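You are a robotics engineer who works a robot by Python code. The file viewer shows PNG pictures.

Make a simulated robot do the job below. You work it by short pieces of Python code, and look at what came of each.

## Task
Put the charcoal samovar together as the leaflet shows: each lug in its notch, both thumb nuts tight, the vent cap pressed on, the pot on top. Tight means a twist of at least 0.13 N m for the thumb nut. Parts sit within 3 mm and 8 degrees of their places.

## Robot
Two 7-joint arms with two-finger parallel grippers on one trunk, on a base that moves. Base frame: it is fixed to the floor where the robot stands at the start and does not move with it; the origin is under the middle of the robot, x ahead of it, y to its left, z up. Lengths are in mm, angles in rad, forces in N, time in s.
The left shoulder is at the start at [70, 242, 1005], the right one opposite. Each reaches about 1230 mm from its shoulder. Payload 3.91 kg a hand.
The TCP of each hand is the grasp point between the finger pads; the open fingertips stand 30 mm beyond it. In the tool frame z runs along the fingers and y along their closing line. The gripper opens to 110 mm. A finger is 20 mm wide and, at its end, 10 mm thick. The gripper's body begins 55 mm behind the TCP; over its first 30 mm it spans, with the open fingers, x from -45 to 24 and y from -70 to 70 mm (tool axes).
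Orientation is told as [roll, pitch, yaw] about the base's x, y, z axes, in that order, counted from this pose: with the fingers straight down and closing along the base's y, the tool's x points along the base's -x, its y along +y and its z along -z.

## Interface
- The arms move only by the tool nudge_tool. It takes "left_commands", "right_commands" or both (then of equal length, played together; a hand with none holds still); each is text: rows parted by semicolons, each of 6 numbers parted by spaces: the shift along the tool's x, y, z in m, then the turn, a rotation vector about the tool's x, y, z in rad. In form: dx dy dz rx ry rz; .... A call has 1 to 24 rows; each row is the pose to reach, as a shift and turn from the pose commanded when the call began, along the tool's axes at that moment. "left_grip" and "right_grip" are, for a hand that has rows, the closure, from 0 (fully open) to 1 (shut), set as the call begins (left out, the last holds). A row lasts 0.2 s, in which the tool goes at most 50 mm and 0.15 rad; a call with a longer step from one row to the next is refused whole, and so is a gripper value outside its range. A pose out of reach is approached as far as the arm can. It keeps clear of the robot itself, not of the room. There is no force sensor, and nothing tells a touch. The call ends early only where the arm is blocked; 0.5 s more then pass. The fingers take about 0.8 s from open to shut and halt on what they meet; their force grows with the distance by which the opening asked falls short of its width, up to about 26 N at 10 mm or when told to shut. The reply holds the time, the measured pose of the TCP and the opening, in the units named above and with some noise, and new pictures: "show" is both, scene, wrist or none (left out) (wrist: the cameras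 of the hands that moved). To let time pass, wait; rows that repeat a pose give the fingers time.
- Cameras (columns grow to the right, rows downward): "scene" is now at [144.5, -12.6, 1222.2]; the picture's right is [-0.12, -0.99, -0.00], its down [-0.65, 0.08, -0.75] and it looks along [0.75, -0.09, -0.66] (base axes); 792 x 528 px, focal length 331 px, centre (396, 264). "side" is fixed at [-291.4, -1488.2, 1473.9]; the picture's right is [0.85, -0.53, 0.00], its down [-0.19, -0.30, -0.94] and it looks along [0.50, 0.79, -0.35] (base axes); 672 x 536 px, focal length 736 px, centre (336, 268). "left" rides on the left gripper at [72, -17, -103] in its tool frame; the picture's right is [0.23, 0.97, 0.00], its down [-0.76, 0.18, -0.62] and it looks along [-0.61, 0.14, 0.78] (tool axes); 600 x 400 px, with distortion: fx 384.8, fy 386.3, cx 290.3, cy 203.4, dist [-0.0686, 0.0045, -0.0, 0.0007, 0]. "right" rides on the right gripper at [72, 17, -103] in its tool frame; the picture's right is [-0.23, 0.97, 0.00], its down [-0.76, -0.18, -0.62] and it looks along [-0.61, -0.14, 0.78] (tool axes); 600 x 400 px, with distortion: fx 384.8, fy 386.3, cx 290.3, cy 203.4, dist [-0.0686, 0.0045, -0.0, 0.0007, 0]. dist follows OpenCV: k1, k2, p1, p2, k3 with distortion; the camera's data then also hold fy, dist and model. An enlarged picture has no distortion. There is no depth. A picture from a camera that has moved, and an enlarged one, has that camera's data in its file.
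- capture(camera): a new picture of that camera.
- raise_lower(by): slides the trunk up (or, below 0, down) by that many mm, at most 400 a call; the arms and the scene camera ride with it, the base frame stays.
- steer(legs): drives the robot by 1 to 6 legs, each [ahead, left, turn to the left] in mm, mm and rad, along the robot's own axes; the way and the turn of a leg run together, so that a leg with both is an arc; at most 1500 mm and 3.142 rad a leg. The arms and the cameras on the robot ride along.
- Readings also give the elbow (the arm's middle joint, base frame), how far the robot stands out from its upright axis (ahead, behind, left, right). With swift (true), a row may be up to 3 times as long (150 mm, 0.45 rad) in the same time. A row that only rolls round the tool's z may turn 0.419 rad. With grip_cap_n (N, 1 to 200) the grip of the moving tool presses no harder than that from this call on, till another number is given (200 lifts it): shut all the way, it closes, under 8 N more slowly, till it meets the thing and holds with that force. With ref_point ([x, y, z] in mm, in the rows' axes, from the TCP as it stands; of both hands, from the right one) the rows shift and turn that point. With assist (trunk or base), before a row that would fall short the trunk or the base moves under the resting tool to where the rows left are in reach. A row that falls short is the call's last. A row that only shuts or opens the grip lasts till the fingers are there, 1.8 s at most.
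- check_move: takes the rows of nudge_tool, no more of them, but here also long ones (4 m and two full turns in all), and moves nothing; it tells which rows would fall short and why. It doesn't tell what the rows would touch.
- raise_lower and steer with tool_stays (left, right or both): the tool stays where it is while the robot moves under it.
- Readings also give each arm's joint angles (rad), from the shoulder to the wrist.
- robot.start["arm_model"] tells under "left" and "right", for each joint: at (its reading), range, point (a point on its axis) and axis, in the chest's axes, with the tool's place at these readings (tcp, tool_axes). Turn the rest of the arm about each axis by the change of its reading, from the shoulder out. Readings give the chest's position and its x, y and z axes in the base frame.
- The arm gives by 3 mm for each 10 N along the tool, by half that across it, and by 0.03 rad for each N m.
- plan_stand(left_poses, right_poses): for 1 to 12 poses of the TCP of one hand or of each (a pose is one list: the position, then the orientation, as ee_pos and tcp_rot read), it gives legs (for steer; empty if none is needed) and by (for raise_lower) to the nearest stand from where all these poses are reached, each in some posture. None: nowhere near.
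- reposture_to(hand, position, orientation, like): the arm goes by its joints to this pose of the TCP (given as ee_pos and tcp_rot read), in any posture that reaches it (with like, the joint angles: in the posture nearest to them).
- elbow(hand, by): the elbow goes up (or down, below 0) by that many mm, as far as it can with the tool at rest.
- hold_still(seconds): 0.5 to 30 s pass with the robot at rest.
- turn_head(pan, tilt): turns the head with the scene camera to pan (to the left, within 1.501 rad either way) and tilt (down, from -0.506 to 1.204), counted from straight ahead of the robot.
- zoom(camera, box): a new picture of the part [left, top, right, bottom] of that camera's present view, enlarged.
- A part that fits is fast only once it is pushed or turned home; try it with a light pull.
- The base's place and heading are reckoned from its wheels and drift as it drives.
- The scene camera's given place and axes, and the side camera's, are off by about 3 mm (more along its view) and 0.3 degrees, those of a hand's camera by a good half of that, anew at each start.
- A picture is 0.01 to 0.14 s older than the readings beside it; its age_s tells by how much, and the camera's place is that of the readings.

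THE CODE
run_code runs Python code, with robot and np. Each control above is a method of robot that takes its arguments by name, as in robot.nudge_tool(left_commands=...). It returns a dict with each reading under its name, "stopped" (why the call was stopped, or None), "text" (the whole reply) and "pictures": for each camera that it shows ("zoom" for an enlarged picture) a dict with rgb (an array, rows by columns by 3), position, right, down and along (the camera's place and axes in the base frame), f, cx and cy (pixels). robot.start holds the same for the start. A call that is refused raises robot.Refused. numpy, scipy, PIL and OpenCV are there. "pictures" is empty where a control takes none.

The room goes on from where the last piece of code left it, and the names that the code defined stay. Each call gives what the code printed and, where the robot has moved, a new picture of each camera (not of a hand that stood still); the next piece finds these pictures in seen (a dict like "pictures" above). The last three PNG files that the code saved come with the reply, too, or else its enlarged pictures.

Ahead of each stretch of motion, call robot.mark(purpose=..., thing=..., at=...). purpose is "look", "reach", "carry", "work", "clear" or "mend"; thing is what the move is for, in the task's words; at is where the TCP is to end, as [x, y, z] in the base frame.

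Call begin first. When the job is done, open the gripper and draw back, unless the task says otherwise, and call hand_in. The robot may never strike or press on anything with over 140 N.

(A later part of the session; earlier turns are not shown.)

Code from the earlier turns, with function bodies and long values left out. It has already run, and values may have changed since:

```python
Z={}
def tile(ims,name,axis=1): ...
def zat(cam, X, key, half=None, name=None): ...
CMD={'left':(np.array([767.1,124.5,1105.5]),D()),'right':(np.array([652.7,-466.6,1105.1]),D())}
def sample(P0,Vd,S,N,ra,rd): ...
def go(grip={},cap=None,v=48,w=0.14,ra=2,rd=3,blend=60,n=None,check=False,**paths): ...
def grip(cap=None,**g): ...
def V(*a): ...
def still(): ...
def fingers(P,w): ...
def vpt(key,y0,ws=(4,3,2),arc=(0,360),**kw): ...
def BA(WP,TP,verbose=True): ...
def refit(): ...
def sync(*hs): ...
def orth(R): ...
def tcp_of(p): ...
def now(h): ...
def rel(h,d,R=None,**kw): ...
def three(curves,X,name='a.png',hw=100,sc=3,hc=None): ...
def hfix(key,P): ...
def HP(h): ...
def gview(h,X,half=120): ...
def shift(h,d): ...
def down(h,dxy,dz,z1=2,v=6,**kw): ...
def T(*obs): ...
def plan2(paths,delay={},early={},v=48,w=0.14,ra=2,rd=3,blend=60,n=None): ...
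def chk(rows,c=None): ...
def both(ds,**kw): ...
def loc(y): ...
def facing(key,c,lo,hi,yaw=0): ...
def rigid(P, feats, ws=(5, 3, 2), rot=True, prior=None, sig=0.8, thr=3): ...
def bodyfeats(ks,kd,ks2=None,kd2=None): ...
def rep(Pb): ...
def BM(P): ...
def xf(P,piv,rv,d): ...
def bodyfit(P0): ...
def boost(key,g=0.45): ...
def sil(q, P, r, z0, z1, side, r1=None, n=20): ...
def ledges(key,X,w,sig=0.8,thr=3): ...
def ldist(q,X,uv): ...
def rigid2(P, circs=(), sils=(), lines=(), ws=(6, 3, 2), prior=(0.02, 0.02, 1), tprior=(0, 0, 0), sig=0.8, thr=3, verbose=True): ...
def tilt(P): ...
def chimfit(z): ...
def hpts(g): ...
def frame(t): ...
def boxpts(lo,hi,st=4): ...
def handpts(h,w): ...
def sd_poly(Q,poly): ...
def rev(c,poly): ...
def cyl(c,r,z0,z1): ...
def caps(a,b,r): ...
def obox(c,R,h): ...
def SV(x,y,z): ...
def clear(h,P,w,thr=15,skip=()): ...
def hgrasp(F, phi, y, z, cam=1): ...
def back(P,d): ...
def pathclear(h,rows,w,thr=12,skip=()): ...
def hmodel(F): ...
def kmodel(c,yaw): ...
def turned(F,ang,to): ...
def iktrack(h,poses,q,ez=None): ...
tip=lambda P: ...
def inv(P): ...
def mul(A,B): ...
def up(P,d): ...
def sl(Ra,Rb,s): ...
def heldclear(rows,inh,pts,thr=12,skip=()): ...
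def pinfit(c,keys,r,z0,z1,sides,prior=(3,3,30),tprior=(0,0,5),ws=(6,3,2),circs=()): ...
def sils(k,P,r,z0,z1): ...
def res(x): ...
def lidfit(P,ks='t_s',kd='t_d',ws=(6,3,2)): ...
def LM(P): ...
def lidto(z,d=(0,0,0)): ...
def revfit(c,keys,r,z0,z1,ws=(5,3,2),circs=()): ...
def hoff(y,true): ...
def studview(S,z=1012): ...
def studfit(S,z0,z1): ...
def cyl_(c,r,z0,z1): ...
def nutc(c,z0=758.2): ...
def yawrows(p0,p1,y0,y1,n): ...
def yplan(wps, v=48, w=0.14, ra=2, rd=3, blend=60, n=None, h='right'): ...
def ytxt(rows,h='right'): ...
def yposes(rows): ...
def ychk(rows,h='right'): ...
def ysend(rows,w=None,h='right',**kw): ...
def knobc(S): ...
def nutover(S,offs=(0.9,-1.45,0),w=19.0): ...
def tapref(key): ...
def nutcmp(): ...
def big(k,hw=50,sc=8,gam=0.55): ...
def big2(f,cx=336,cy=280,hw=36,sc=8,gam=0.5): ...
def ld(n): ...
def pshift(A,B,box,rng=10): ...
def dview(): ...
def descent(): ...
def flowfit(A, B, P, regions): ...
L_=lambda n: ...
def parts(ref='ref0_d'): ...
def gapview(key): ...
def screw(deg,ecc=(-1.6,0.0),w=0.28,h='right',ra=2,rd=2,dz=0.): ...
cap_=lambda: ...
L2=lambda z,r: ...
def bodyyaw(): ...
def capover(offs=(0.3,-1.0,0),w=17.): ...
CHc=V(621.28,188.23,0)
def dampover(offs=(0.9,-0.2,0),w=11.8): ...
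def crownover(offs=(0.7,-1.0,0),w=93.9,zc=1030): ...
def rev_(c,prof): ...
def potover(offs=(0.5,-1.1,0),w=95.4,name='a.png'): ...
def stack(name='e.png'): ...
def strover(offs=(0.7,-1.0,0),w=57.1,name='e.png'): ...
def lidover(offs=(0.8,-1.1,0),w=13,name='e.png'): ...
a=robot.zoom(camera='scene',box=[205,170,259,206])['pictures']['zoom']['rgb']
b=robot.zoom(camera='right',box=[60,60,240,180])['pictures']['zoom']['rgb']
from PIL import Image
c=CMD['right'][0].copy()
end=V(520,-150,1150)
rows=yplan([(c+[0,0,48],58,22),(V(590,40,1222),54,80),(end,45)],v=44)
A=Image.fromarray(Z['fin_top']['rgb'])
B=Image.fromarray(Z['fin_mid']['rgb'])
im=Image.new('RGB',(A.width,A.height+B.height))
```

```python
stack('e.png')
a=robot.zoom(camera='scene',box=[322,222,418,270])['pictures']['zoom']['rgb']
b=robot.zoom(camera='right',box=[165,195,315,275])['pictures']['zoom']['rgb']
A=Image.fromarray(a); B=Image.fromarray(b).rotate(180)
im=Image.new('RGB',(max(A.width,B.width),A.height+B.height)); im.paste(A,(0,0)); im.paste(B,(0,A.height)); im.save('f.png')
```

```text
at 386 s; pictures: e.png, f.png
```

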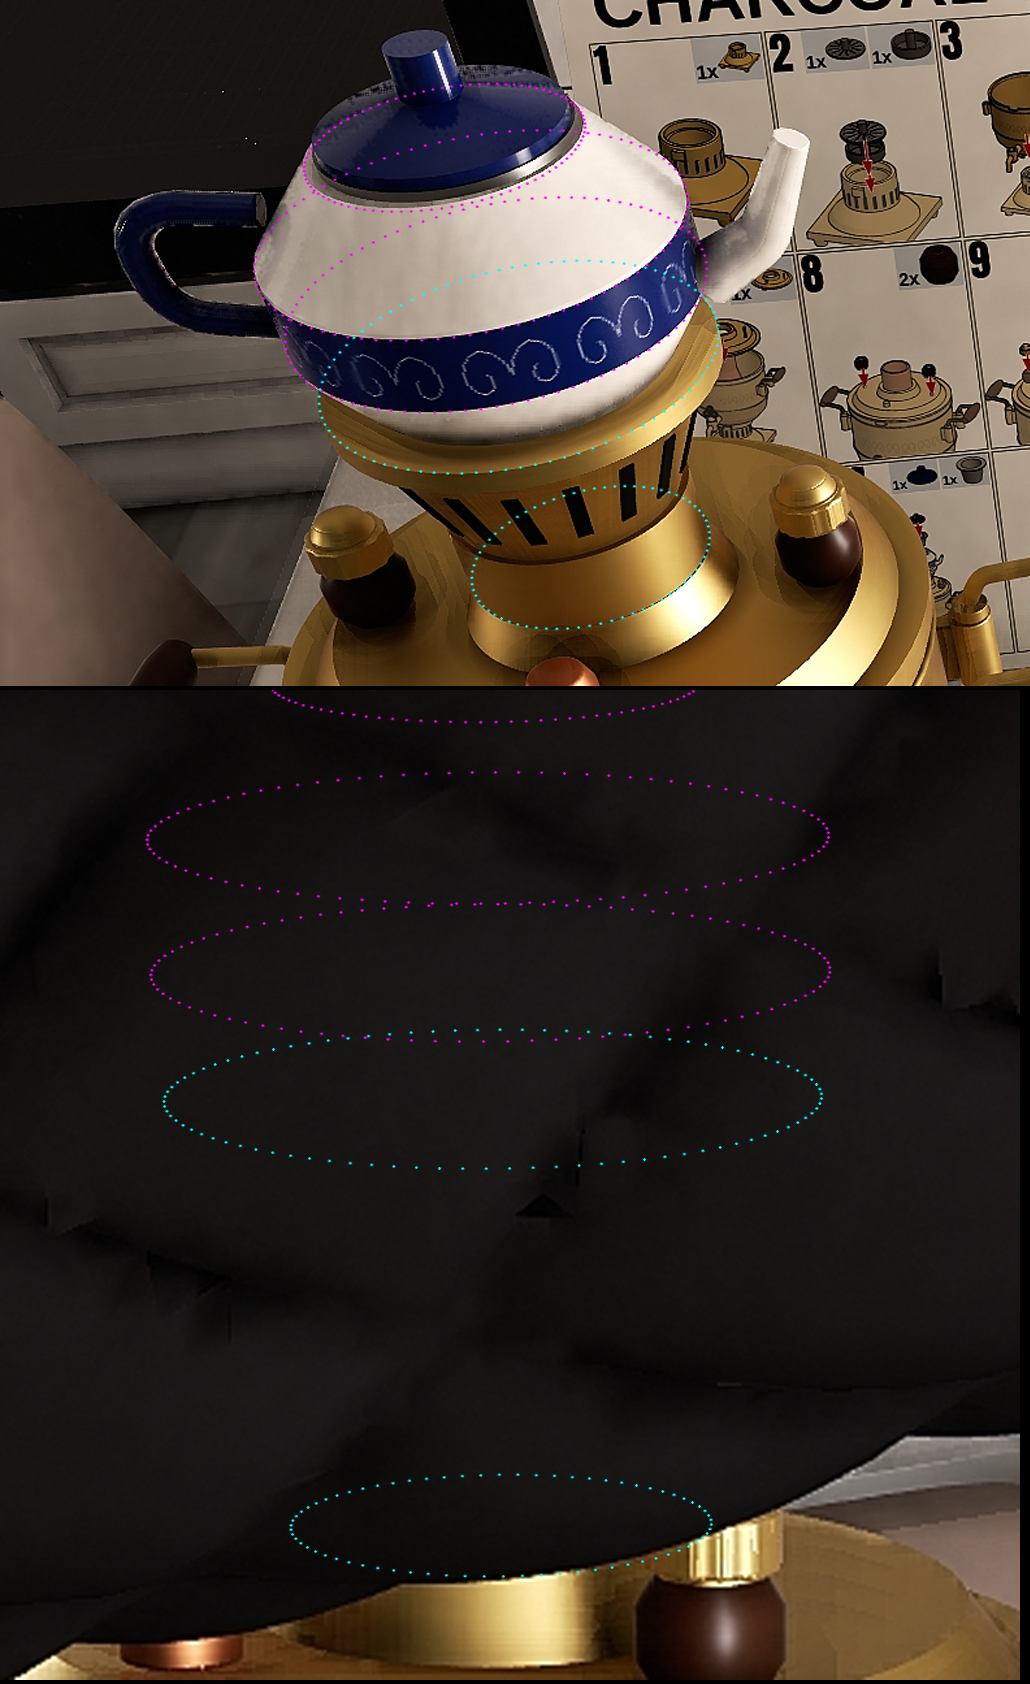

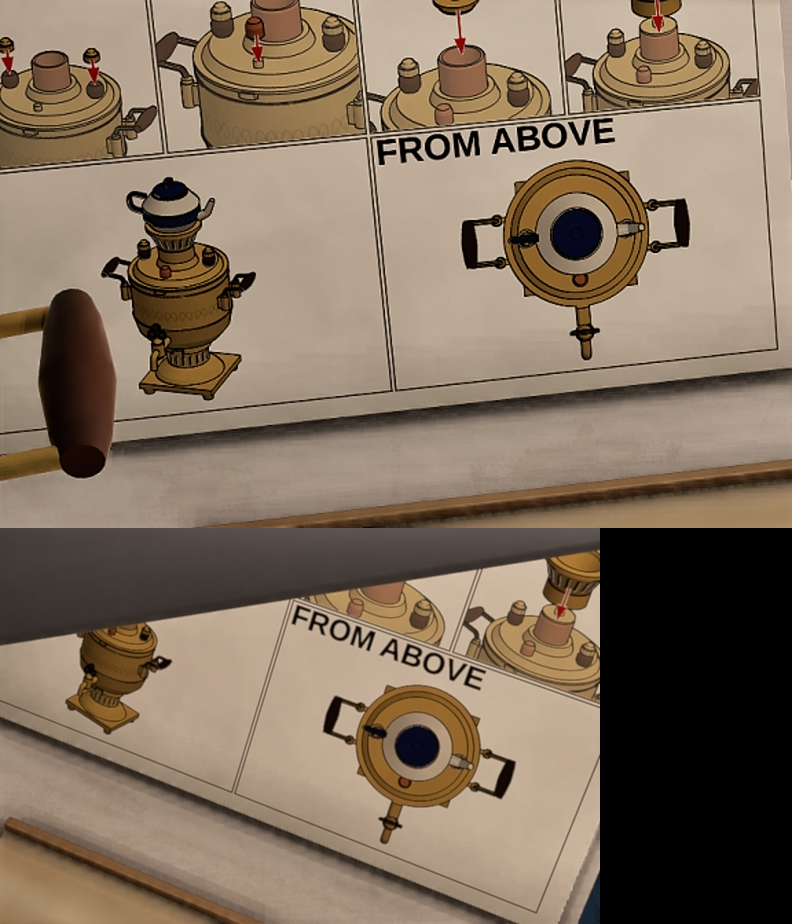

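Request:
hand_in()

```text
Handed in.
```

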